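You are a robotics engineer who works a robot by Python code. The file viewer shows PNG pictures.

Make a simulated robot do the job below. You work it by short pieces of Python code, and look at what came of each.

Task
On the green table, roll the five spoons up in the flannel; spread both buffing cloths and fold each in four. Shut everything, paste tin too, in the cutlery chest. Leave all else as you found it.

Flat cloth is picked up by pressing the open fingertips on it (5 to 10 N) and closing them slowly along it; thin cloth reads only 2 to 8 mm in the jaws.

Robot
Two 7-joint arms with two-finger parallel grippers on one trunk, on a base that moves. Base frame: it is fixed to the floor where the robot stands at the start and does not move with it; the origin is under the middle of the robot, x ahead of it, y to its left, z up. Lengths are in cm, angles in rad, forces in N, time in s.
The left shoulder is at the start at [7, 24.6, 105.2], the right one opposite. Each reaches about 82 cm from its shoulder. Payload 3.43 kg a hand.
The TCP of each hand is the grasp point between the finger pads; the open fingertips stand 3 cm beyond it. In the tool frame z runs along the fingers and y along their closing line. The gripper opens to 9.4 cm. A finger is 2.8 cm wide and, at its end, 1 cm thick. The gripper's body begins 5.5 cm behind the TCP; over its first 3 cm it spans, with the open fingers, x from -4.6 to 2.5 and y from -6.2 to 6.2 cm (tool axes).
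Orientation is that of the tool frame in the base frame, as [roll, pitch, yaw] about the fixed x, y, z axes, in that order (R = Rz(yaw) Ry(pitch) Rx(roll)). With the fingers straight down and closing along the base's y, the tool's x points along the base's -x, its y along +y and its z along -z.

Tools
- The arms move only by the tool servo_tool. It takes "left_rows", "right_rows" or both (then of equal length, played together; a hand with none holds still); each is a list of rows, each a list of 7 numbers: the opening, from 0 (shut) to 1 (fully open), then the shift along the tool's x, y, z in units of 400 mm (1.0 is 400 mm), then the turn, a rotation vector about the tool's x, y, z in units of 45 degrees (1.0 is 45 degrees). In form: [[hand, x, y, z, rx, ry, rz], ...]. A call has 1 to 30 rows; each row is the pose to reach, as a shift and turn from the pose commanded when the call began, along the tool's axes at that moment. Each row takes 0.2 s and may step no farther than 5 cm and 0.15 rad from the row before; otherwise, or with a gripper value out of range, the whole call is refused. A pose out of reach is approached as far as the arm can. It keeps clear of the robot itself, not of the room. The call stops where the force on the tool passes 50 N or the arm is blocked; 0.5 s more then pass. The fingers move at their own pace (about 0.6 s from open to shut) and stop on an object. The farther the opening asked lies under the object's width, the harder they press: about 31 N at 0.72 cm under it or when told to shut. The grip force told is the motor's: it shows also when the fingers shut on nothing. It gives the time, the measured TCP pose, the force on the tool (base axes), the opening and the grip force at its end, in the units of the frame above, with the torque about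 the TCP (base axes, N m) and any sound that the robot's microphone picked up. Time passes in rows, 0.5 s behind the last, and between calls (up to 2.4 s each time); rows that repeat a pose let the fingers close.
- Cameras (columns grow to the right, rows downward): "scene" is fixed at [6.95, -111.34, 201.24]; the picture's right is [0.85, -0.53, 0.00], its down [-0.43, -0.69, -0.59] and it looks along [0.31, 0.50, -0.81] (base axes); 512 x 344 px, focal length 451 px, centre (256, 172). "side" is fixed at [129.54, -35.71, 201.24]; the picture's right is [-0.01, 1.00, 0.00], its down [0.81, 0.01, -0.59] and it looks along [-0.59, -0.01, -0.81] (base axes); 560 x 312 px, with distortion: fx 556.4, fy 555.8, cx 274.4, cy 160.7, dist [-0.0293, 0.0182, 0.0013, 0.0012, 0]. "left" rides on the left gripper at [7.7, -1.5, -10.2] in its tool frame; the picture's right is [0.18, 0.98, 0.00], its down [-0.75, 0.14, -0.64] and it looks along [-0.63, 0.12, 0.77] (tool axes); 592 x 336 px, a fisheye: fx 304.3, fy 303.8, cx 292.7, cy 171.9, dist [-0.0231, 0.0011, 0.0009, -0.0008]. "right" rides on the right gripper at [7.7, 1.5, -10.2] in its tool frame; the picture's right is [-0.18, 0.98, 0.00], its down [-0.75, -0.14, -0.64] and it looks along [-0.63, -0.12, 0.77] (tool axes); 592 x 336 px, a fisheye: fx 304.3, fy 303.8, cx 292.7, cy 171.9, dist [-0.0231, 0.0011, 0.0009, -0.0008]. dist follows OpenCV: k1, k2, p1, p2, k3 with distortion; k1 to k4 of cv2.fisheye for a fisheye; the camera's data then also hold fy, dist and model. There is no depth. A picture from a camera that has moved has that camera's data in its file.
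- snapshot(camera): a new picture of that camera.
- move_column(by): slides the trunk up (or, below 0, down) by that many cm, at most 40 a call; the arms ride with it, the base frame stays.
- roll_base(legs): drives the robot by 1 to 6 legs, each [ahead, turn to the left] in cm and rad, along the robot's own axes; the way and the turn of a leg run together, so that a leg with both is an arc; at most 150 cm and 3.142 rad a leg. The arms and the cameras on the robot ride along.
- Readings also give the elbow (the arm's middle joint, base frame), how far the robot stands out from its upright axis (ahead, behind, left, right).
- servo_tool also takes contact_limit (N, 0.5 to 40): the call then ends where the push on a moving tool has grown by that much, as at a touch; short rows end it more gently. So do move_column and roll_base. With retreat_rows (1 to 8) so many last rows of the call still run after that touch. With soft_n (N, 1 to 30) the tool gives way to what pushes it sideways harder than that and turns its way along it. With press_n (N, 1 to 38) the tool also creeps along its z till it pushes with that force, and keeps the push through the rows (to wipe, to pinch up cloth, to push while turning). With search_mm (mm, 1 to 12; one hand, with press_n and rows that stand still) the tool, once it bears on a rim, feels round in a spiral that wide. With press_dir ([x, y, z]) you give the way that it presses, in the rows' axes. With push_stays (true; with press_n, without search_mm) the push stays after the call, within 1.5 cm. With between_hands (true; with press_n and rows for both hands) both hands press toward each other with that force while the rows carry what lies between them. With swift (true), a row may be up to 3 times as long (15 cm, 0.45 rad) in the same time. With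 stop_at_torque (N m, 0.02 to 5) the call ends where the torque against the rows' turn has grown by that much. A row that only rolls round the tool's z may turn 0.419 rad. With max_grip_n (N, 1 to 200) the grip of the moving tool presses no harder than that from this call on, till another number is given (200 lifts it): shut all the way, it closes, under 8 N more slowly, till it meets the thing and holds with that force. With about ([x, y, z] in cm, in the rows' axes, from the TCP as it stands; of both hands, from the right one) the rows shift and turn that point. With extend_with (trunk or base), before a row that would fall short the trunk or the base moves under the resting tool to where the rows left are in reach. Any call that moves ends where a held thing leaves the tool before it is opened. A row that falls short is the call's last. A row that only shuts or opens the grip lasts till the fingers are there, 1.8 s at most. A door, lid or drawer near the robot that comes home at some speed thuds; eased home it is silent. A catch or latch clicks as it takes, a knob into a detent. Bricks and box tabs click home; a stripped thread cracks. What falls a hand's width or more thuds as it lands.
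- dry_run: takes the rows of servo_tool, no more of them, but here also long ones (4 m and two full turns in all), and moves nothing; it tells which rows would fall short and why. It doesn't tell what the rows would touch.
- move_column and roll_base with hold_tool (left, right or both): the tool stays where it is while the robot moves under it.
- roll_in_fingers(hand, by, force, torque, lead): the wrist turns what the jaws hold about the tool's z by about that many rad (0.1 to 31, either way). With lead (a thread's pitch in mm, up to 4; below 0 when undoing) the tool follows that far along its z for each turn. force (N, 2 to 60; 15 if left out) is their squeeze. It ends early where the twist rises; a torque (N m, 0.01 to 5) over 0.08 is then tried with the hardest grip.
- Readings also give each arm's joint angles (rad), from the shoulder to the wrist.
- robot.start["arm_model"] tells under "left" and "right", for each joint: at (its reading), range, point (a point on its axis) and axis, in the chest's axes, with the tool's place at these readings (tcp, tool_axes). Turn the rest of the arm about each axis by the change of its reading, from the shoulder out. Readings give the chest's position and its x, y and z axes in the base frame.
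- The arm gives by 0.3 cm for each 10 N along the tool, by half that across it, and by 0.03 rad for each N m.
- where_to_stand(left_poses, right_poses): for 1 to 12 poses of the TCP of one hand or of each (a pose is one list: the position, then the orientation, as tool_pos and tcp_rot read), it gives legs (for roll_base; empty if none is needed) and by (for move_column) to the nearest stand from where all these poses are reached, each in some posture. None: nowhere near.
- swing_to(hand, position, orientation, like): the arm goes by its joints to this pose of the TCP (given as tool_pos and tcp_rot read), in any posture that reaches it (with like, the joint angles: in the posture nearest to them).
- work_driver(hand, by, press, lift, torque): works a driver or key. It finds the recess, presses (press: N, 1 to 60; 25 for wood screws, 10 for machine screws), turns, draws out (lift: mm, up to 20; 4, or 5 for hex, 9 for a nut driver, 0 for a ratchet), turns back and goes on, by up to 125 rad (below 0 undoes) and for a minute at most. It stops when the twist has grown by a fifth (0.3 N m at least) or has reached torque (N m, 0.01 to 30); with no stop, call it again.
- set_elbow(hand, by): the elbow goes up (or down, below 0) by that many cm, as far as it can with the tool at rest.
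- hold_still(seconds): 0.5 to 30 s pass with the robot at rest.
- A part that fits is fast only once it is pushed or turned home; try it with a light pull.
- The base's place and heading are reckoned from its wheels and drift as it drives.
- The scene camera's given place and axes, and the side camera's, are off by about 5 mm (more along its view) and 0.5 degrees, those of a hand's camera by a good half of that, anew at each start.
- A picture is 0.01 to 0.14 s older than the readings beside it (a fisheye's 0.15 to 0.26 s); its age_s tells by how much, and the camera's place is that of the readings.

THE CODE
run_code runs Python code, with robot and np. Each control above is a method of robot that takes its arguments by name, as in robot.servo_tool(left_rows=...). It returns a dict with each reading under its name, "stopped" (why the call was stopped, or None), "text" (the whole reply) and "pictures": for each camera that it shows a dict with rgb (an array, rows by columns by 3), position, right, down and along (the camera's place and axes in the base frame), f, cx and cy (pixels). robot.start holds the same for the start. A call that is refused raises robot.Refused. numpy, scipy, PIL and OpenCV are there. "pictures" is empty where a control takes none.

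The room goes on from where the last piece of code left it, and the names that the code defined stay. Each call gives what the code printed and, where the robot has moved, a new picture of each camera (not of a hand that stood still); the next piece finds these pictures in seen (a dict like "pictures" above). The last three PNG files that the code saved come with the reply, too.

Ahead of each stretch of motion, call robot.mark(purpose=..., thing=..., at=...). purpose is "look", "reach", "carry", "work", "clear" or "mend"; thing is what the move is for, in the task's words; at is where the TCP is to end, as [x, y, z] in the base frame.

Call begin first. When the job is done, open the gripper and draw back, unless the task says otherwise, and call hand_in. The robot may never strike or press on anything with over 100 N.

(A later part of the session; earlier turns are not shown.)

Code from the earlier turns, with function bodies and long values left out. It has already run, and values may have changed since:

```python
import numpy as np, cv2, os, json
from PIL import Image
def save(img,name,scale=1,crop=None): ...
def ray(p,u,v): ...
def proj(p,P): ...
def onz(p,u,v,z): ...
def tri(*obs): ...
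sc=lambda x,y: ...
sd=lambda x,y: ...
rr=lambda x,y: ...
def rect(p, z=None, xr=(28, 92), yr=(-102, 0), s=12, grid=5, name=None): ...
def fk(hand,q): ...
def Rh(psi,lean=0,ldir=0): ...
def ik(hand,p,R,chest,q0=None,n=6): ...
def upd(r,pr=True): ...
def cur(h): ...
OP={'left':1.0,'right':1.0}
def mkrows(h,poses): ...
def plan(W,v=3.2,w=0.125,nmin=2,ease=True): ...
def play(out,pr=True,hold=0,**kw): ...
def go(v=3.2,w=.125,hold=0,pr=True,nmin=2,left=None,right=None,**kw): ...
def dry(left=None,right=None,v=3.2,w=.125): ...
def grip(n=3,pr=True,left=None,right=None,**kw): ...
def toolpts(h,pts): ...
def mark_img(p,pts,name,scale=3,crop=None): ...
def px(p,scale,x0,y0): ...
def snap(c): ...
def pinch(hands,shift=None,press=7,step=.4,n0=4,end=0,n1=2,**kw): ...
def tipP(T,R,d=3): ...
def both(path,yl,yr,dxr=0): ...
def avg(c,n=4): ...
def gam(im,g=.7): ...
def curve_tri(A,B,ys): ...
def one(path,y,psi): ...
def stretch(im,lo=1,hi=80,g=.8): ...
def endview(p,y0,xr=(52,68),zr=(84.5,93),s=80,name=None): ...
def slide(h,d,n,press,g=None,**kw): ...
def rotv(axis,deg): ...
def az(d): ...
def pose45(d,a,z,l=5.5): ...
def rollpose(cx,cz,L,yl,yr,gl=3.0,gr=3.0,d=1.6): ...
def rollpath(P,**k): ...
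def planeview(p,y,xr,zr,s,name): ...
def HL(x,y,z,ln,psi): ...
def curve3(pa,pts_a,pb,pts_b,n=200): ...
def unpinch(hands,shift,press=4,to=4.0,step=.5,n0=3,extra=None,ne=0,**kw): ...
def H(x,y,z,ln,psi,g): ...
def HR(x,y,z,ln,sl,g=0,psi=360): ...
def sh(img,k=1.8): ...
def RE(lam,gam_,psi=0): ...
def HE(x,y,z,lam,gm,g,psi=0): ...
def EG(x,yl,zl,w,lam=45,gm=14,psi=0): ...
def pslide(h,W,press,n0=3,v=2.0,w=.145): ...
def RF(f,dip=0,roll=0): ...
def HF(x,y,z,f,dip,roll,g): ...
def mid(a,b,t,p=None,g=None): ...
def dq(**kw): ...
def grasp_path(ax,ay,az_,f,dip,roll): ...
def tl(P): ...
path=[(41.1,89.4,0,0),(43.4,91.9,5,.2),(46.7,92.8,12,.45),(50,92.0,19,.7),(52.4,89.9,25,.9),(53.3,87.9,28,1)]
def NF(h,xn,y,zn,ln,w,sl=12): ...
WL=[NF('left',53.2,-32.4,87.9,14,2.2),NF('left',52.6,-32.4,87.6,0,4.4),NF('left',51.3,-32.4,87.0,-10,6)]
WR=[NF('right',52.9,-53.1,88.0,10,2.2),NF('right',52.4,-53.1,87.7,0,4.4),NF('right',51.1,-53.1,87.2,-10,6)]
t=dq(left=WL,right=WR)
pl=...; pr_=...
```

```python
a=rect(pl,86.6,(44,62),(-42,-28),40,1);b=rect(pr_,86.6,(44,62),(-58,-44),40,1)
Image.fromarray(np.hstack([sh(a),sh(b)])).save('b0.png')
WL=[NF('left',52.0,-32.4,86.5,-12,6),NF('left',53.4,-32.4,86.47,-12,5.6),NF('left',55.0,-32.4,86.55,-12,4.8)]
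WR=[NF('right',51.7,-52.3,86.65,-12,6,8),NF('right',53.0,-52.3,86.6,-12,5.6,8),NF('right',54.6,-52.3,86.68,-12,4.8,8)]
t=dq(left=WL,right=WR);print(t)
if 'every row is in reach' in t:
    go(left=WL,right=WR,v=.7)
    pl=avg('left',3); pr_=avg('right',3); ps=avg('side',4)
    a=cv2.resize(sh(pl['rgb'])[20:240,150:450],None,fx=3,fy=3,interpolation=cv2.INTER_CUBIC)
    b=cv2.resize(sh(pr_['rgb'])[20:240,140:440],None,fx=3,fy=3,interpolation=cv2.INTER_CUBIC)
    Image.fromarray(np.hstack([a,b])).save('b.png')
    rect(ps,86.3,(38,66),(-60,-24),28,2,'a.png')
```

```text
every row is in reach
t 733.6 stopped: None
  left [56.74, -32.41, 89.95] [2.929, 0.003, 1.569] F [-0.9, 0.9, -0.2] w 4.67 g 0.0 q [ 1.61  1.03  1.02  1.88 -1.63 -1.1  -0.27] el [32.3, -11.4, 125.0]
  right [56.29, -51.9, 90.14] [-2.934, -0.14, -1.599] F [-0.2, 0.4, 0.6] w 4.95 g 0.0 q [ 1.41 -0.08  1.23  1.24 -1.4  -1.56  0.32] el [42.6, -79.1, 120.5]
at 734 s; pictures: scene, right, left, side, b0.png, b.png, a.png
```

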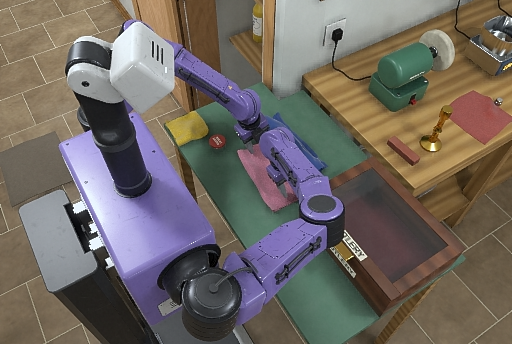

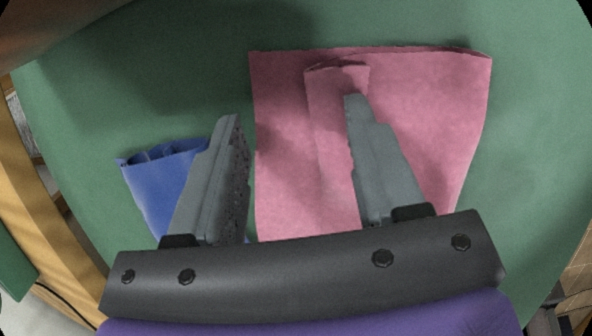

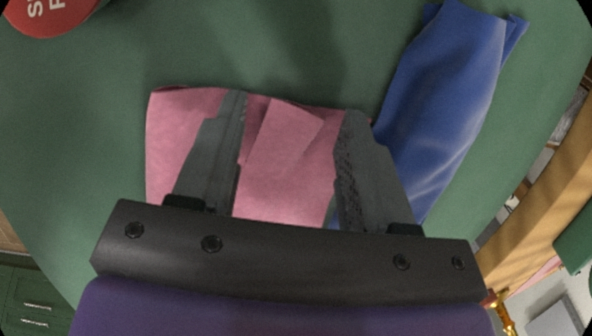

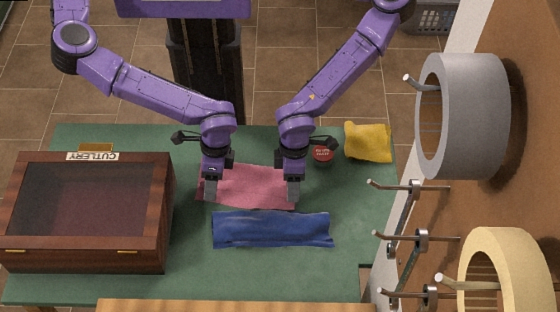

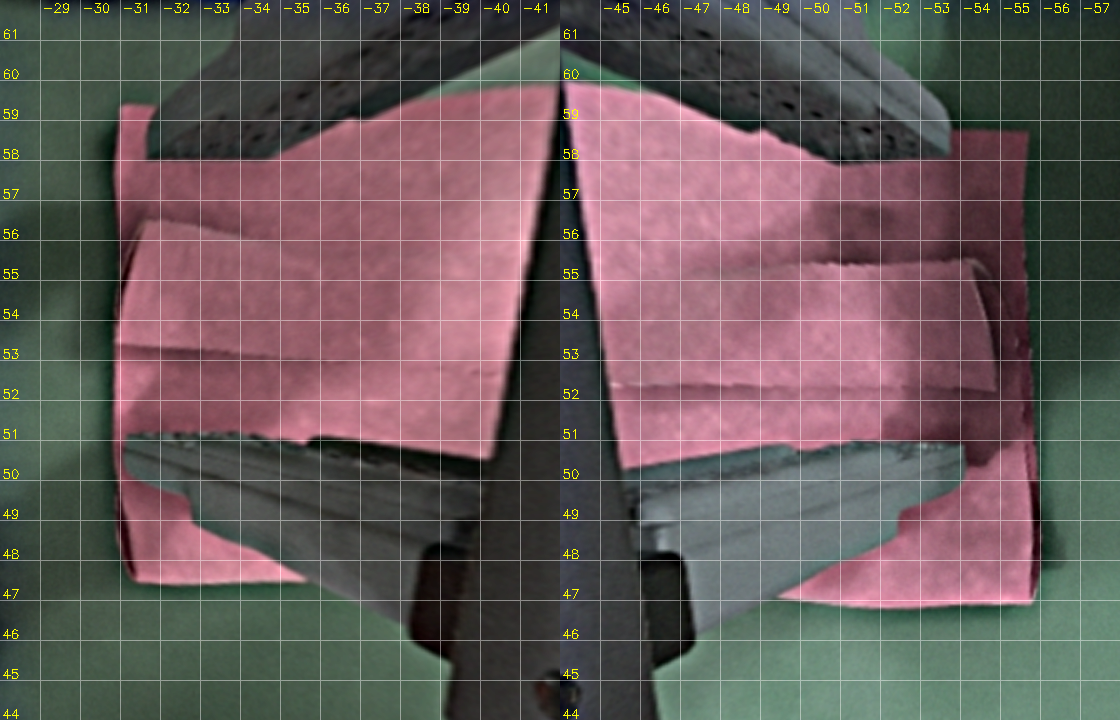

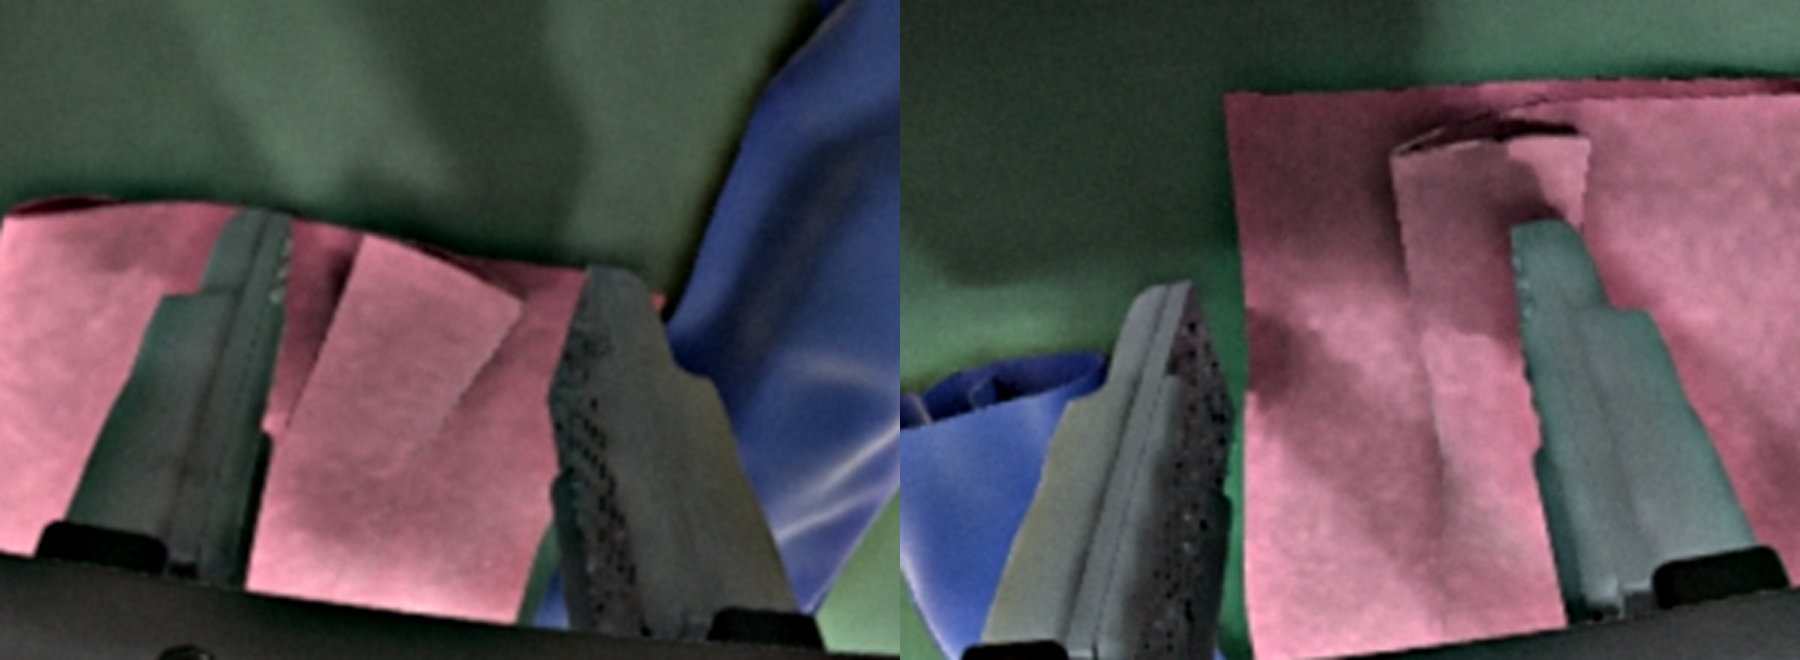

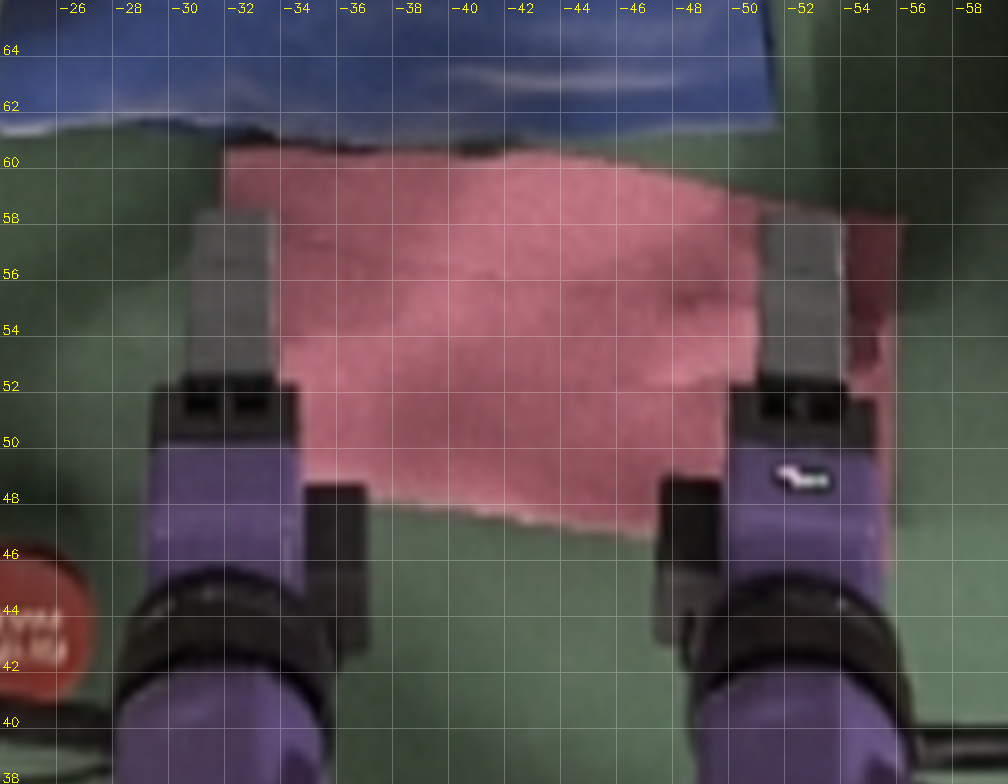

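```python
a=rect(pl,86.6,(44,64),(-48,-28),40,1);b=rect(pr_,86.6,(44,64),(-58,-38),40,1)
Image.fromarray(np.hstack([sh(a),sh(b)])).save('b0.png')
pc=avg('scene',6);save(sh(pc['rgb']),'c.png',12,(225,130,315,225))
save(sh(pl['rgb']),'l.png',10,(210,70,350,170))
```

```text
at 734 s; pictures: b0.png, c.png, l.png
```

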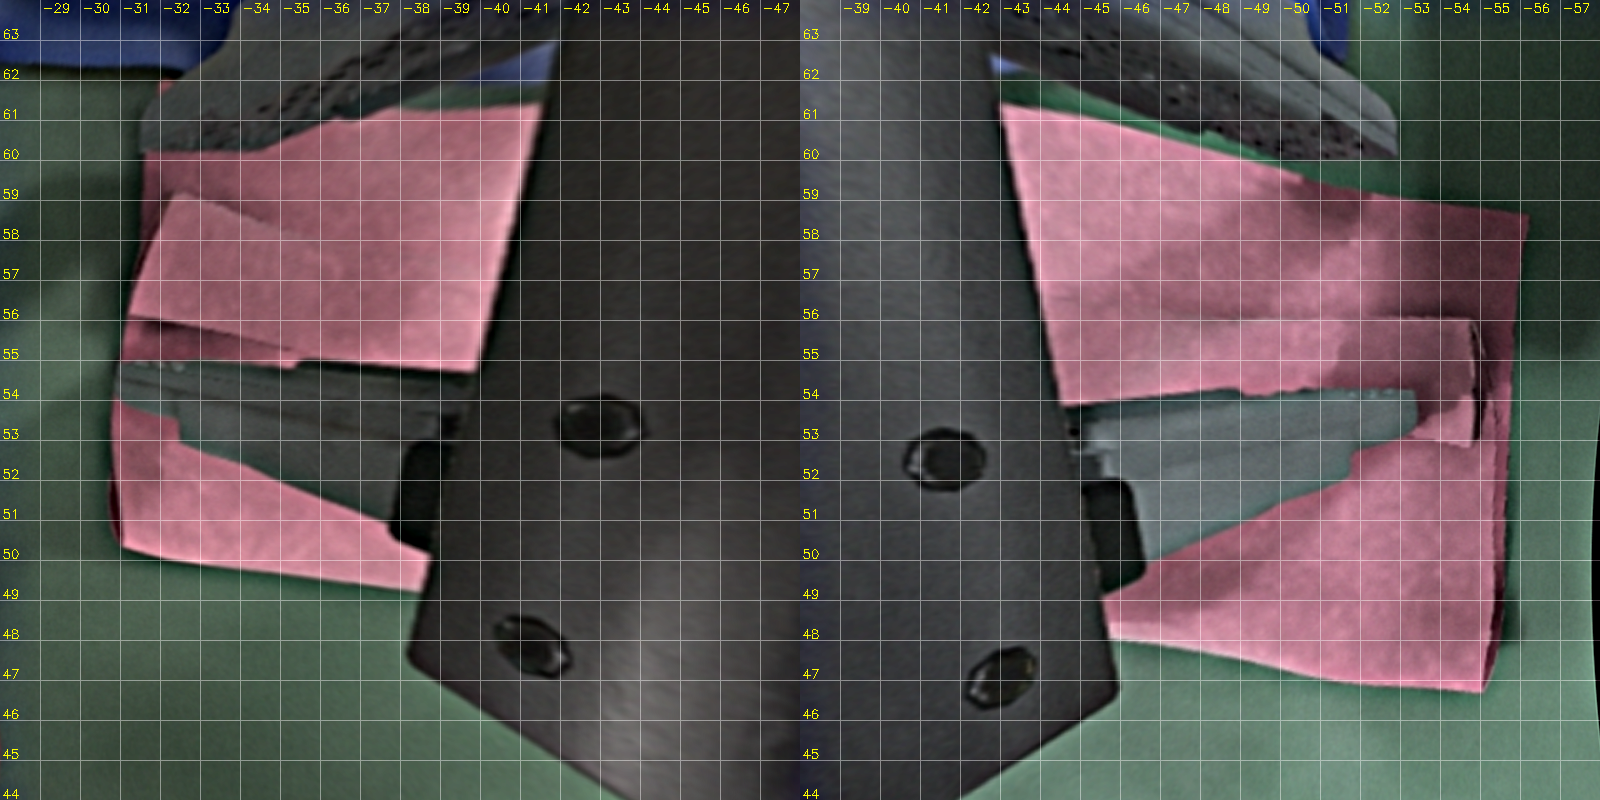

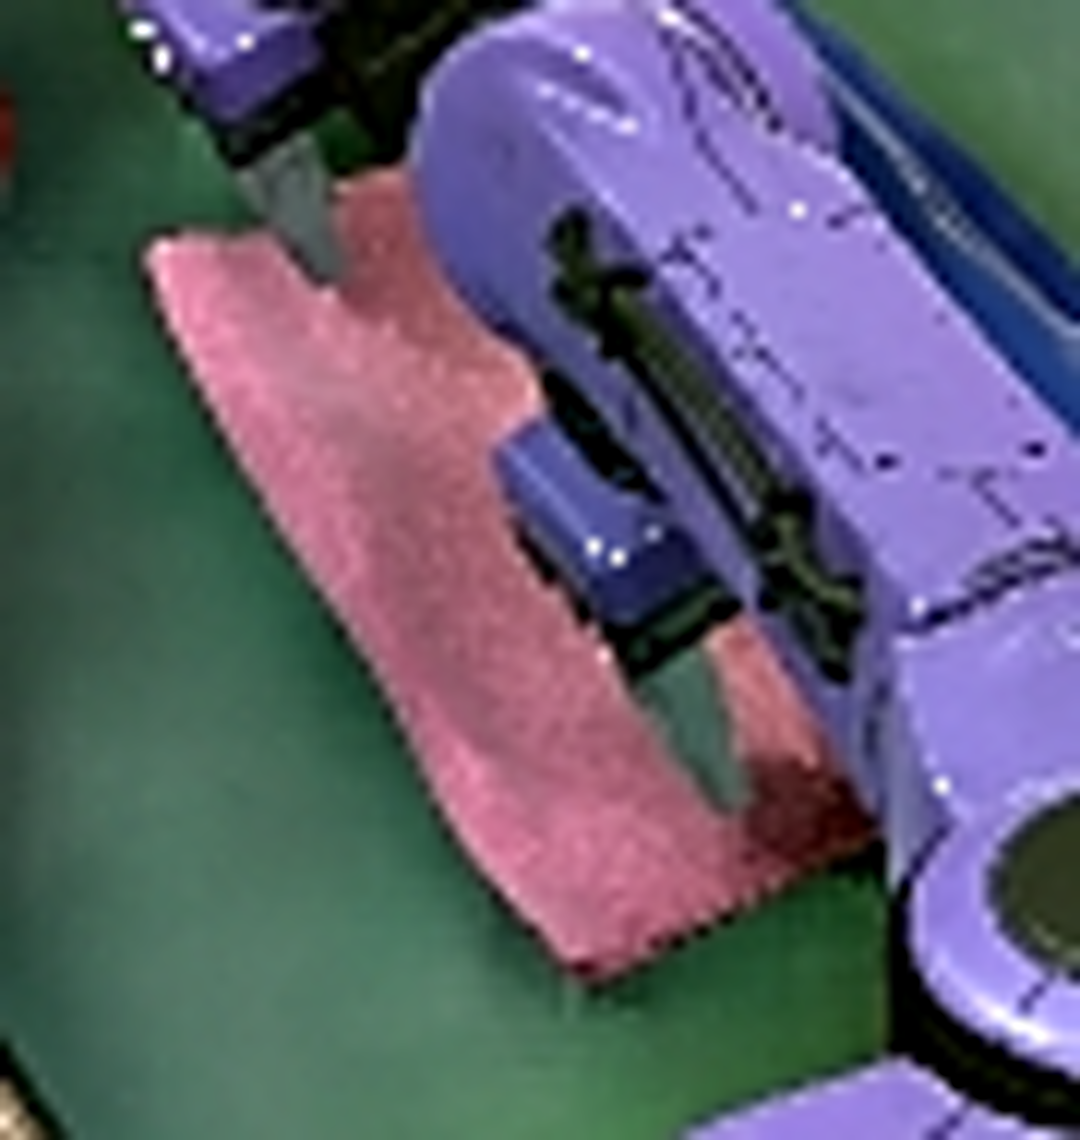

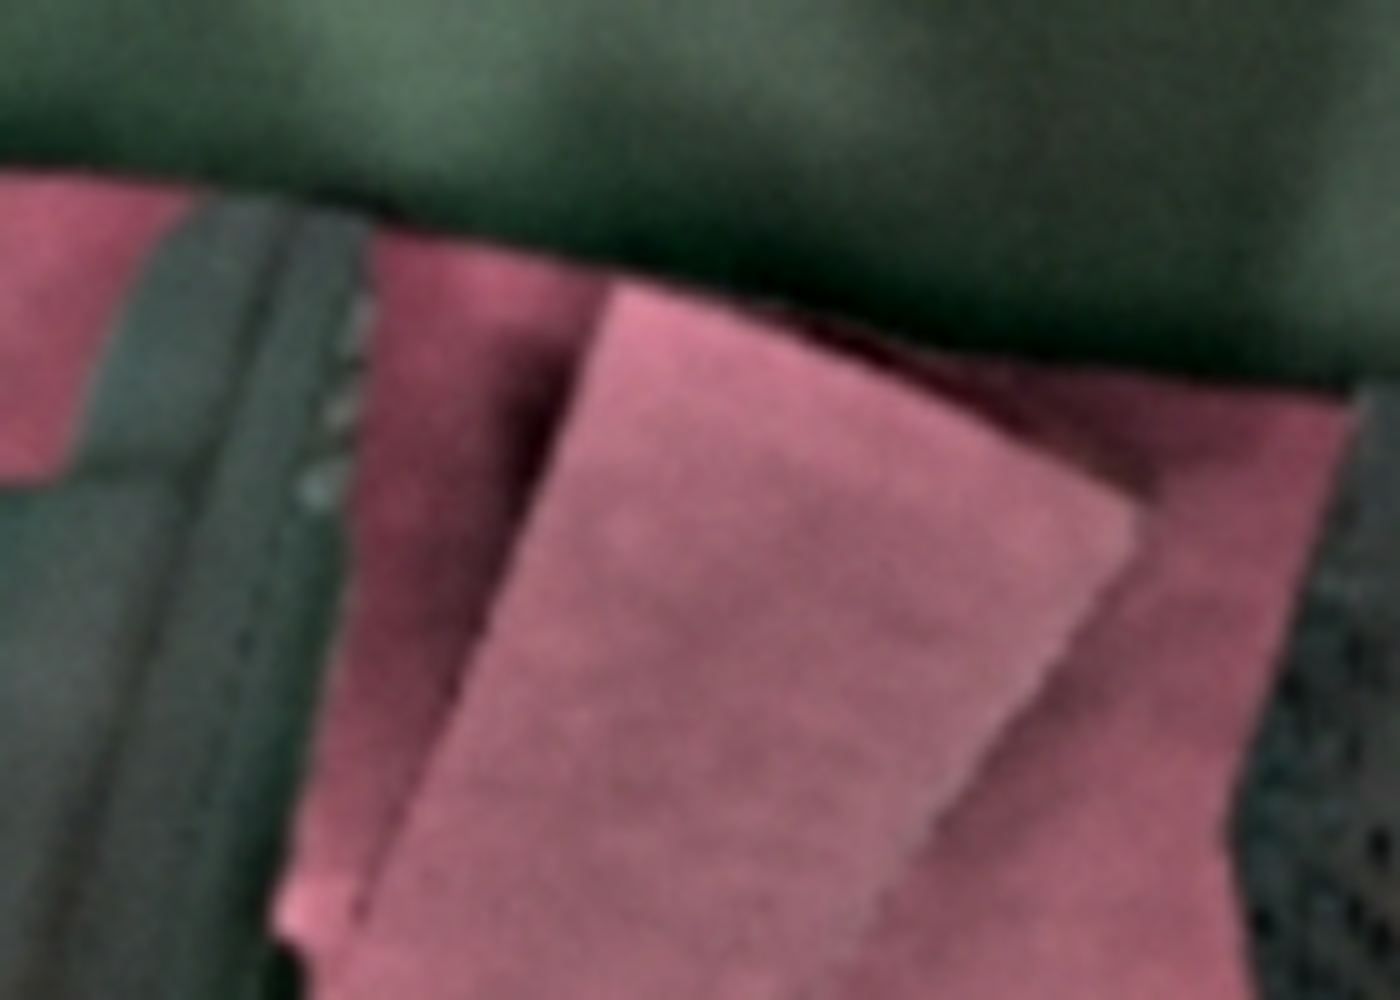

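```python
robot.mark(purpose='mend',thing='pink buffing cloth',at=[51.6,-42,89.4])
WR=[HR(56.3,-51.8,88.6,-8,4,4,270),HR(53,-46,88.6,-2,-10,2.4,266),HR(51.6,-41,87.05,0,-20,2.0,263)]
t=dq(right=WR);print(t)
if 'every row is in reach' in t:
    go(right=WR,v=2.5)
    g=OP['right']
    r=upd(robot.servo_tool(right_rows=[[float(g),0,0,0,0,0,0]]*5,press_n=5,push_stays=True))
    pl=avg('left',3); pr_=avg('right',3)
    a=rect(pl,86.6,(44,64),(-48,-28),40,1);b=rect(pr_,86.6,(44,64),(-58,-38),40,1)
    Image.fromarray(np.hstack([sh(a),sh(b)])).save('b0.png')
```

```text
every row is in reach
t 735.5 stopped: None
  left [56.74, -32.41, 89.94] [2.929, 0.003, 1.569] F [-1.0, 0.9, -0.2] w 4.67 g 0.0 q [ 1.61  1.03  1.02  1.88 -1.63 -1.1  -0.27] el [32.3, -11.4, 125.1]
  right [51.62, -42.05, 89.89] [3.096, 0.342, -1.698] F [0.3, 0.7, 0.0] w 2.05 g 0.1 q [ 1.24 -0.07  1.41  1.22 -1.42 -1.18  0.18] el [41.5, -79.3, 116.3]
t 736.9 stopped: None
  left [56.67, -32.46, 89.99] [2.929, 0.002, 1.569] F [-1.0, 0.9, -0.7] w 4.67 g 0.1 q [ 1.61  1.03  1.02  1.88 -1.63 -1.1  -0.26] el [32.3, -11.4, 125.1]
  right [51.6, -41.83, 89.51] [3.1, 0.342, -1.698] F [-0.1, -0.3, 5.6] w 2.05 g 0.0 q [ 1.24 -0.08  1.4   1.2  -1.43 -1.17  0.17] el [41.4, -79.0, 116.2]
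at 737 s; pictures: scene, right, side, b0.png
```

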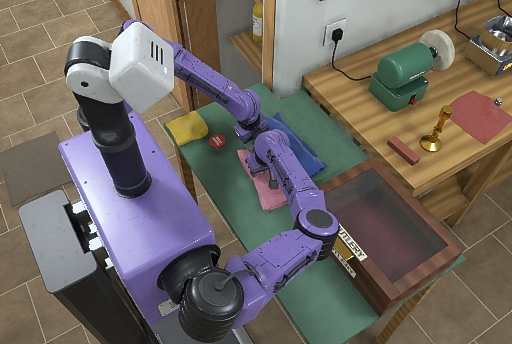

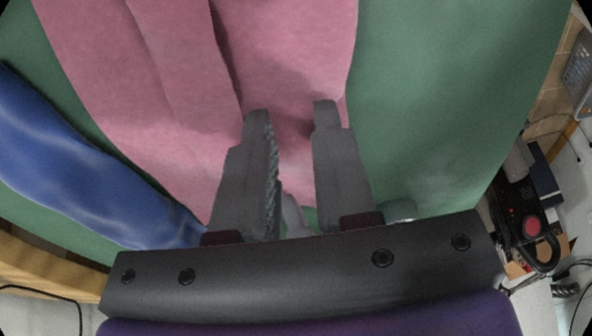

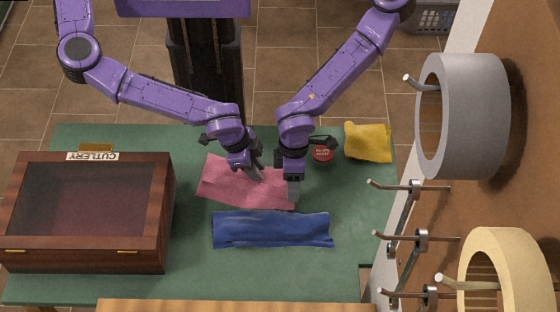

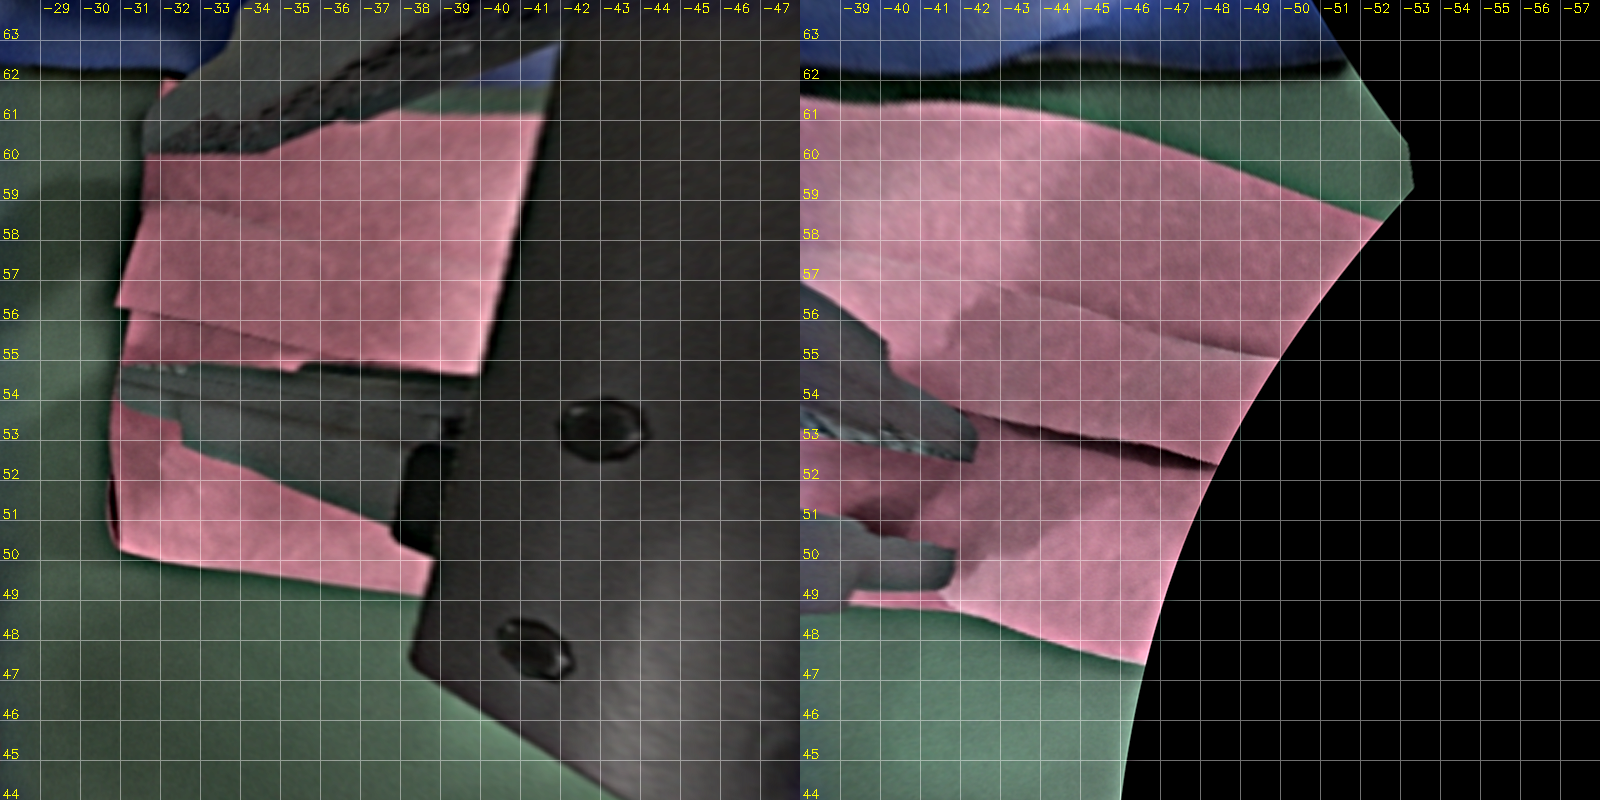

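```python
def NL_(xn,y,zn,ln,w,psi=90):
    R=Rh(psi,ln,psi-90);c=np.array([xn,y,zn])+R[:,1]*w/2;return (tipP(c,R),R,w)
WL=[NL_(55.7,-32.5,86.47,-12,4.4,81),NL_(56.6,-32.65,86.5,-13,4.0,80),NL_(57.0,-32.7,86.75,-14,3.7,80)]
t=dq(left=WL);print(t)
if 'every row is in reach' in t:
    go(left=WL,v=.5)
    pl=avg('left',3); pr_=avg('right',3)
    a=rect(pl,86.6,(44,64),(-48,-28),40,1);b=rect(pr_,86.6,(44,64),(-58,-38),40,1)
    Image.fromarray(np.hstack([sh(a),sh(b)])).save('b0.png')
    save(sh(pl['rgb']),'l.png',6,(150,50,400,220))
```

```text
every row is in reach
t 739.3 stopped: None
  left [58.08, -32.79, 90.1] [2.895, -0.002, 1.391] F [-0.7, 0.1, -0.9] w 3.59 g 0.1 q [ 1.58  1.02  1.05  1.85 -1.64 -1.05 -0.49] el [32.4, -11.5, 124.7]
  right [51.6, -41.84, 89.51] [3.1, 0.342, -1.698] F [0.0, -0.6, 4.8] w 2.05 g 0.1 q [ 1.24 -0.08  1.4   1.21 -1.43 -1.17  0.17] el [41.4, -79.0, 116.2]
at 739 s; pictures: scene, left, side, b0.png, l.png
```

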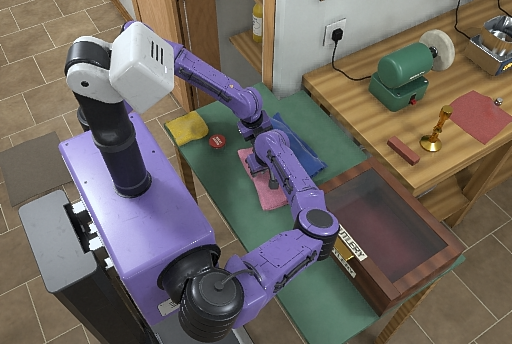

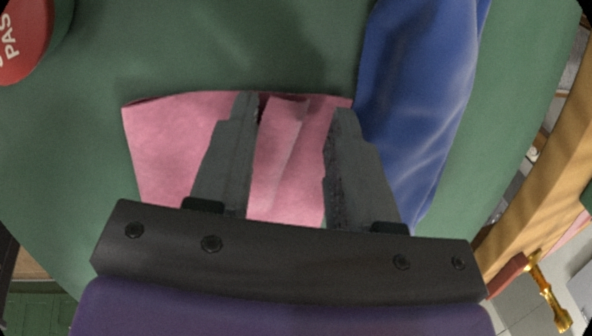

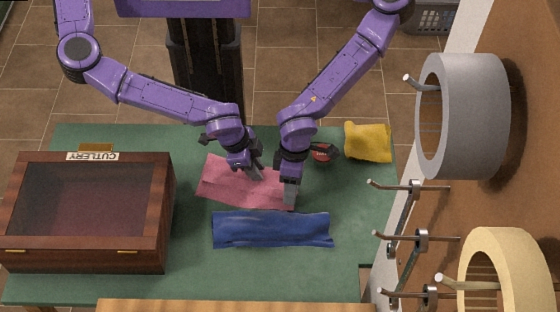

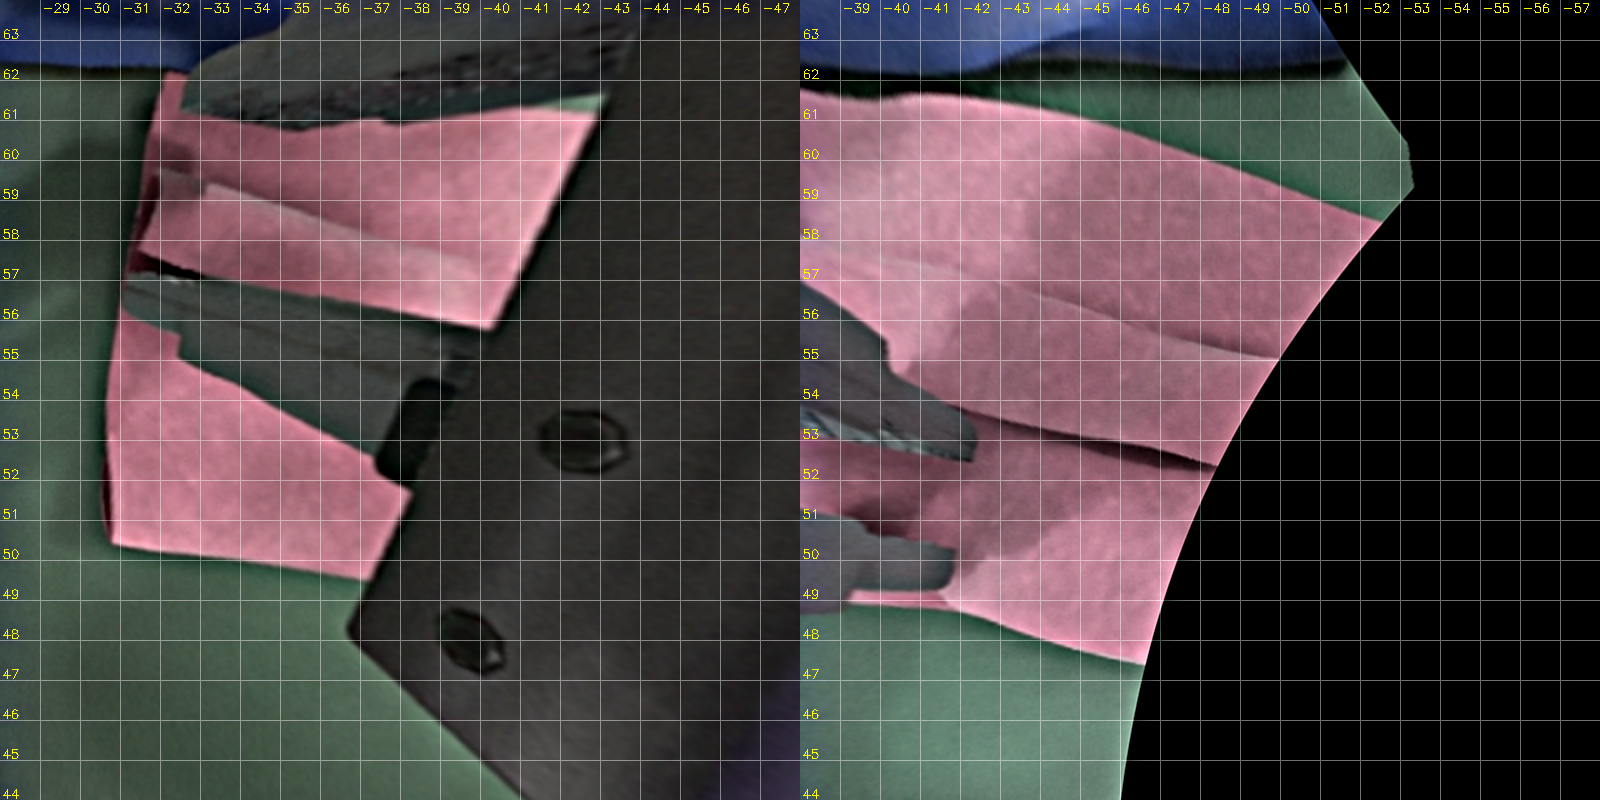

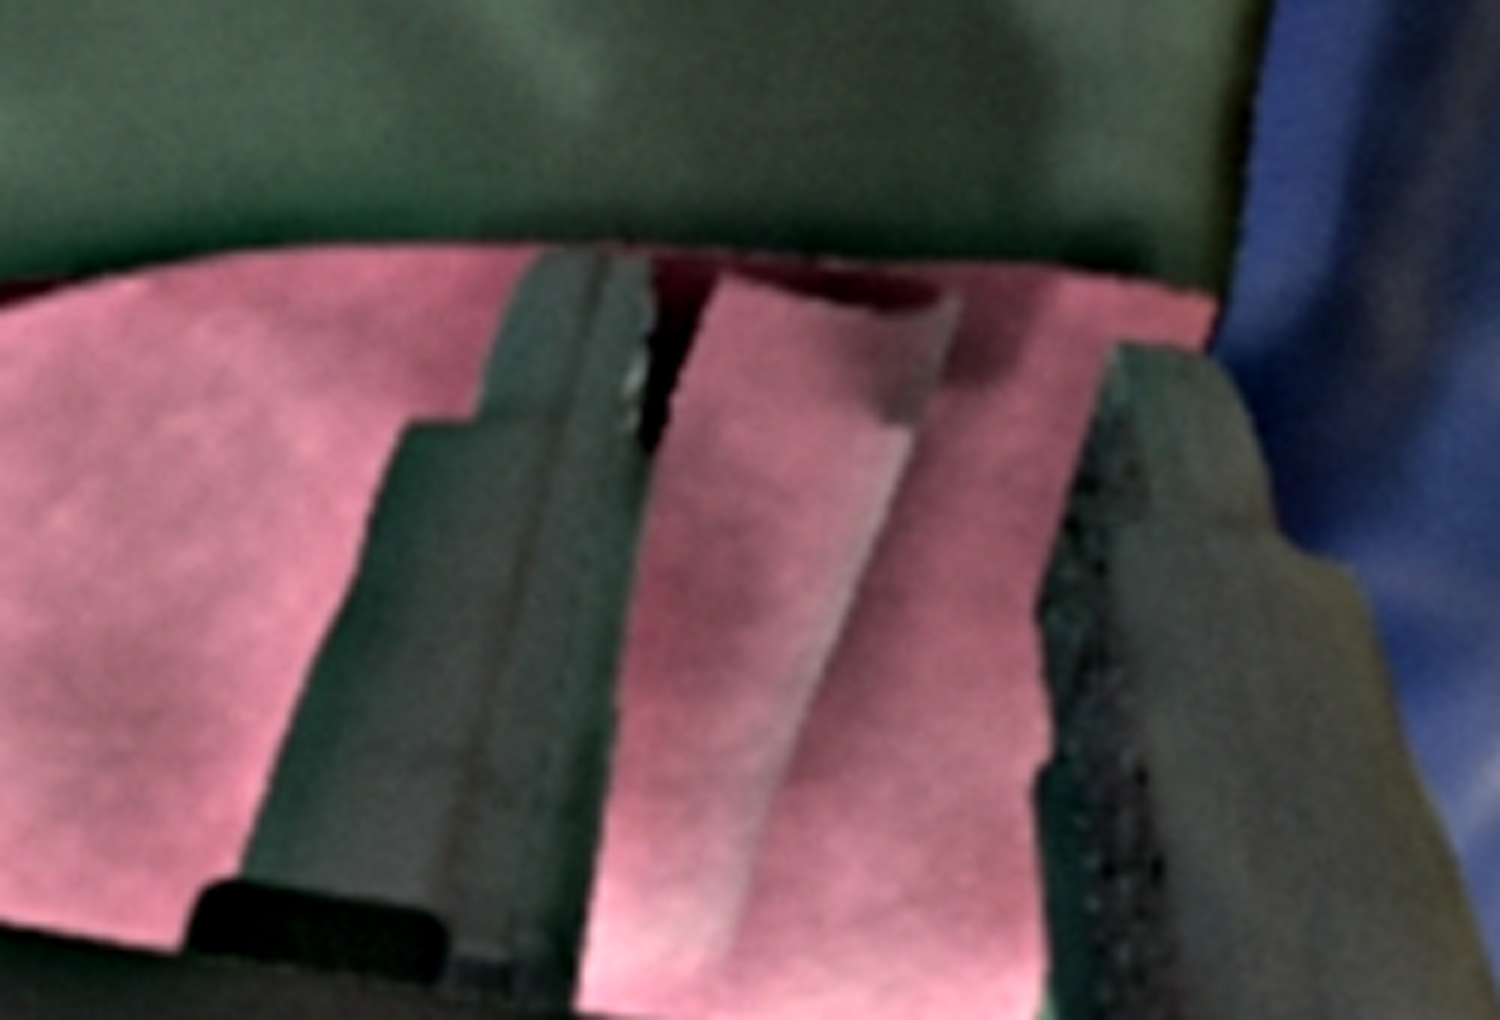

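```python
WL=[NL_(57.8,-32.85,87.25,-20,3.6,80),NL_(58.8,-33.0,87.5,-27,3.6,80),NL_(59.9,-33.2,87.4,-34,3.8,80),NL_(60.8,-33.35,87.1,-38,4.2,80)]
t=dq(left=WL);print(t)
if 'every row is in reach' in t:
    go(left=WL,v=.7,w=.07)
    pl=avg('left',3); pr_=avg('right',3);ps=avg('side',4)
    a=rect(pl,86.6,(44,64),(-48,-28),40,1);b=rect(pr_,86.6,(44,64),(-58,-38),40,1)
    Image.fromarray(np.hstack([sh(a),sh(b)])).save('b0.png')
    save(sh(pl['rgb']),'l.png',6,(150,50,400,220))
    rect(ps,86.3,(42,66),(-60,-24),36,2,'a.png')
```

```text
every row is in reach
t 741.4 stopped: None
  left [60.66, -33.3, 90.73] [2.478, -0.002, 1.4] F [0.2, 1.3, -1.4] w 4.09 g 0.1 q [ 1.46  1.12  1.09  1.96 -2.4  -0.8  -0.1 ] el [29.9, -10.0, 123.01]
  right [51.6, -41.83, 89.51] [3.1, 0.342, -1.698] F [0.2, -0.2, 4.8] w 2.05 g 0.0 q [ 1.24 -0.08  1.4   1.21 -1.43 -1.17  0.17] el [41.4, -79.0, 116.2]
at 742 s; pictures: scene, left, side, b0.png, l.png, a.png
```

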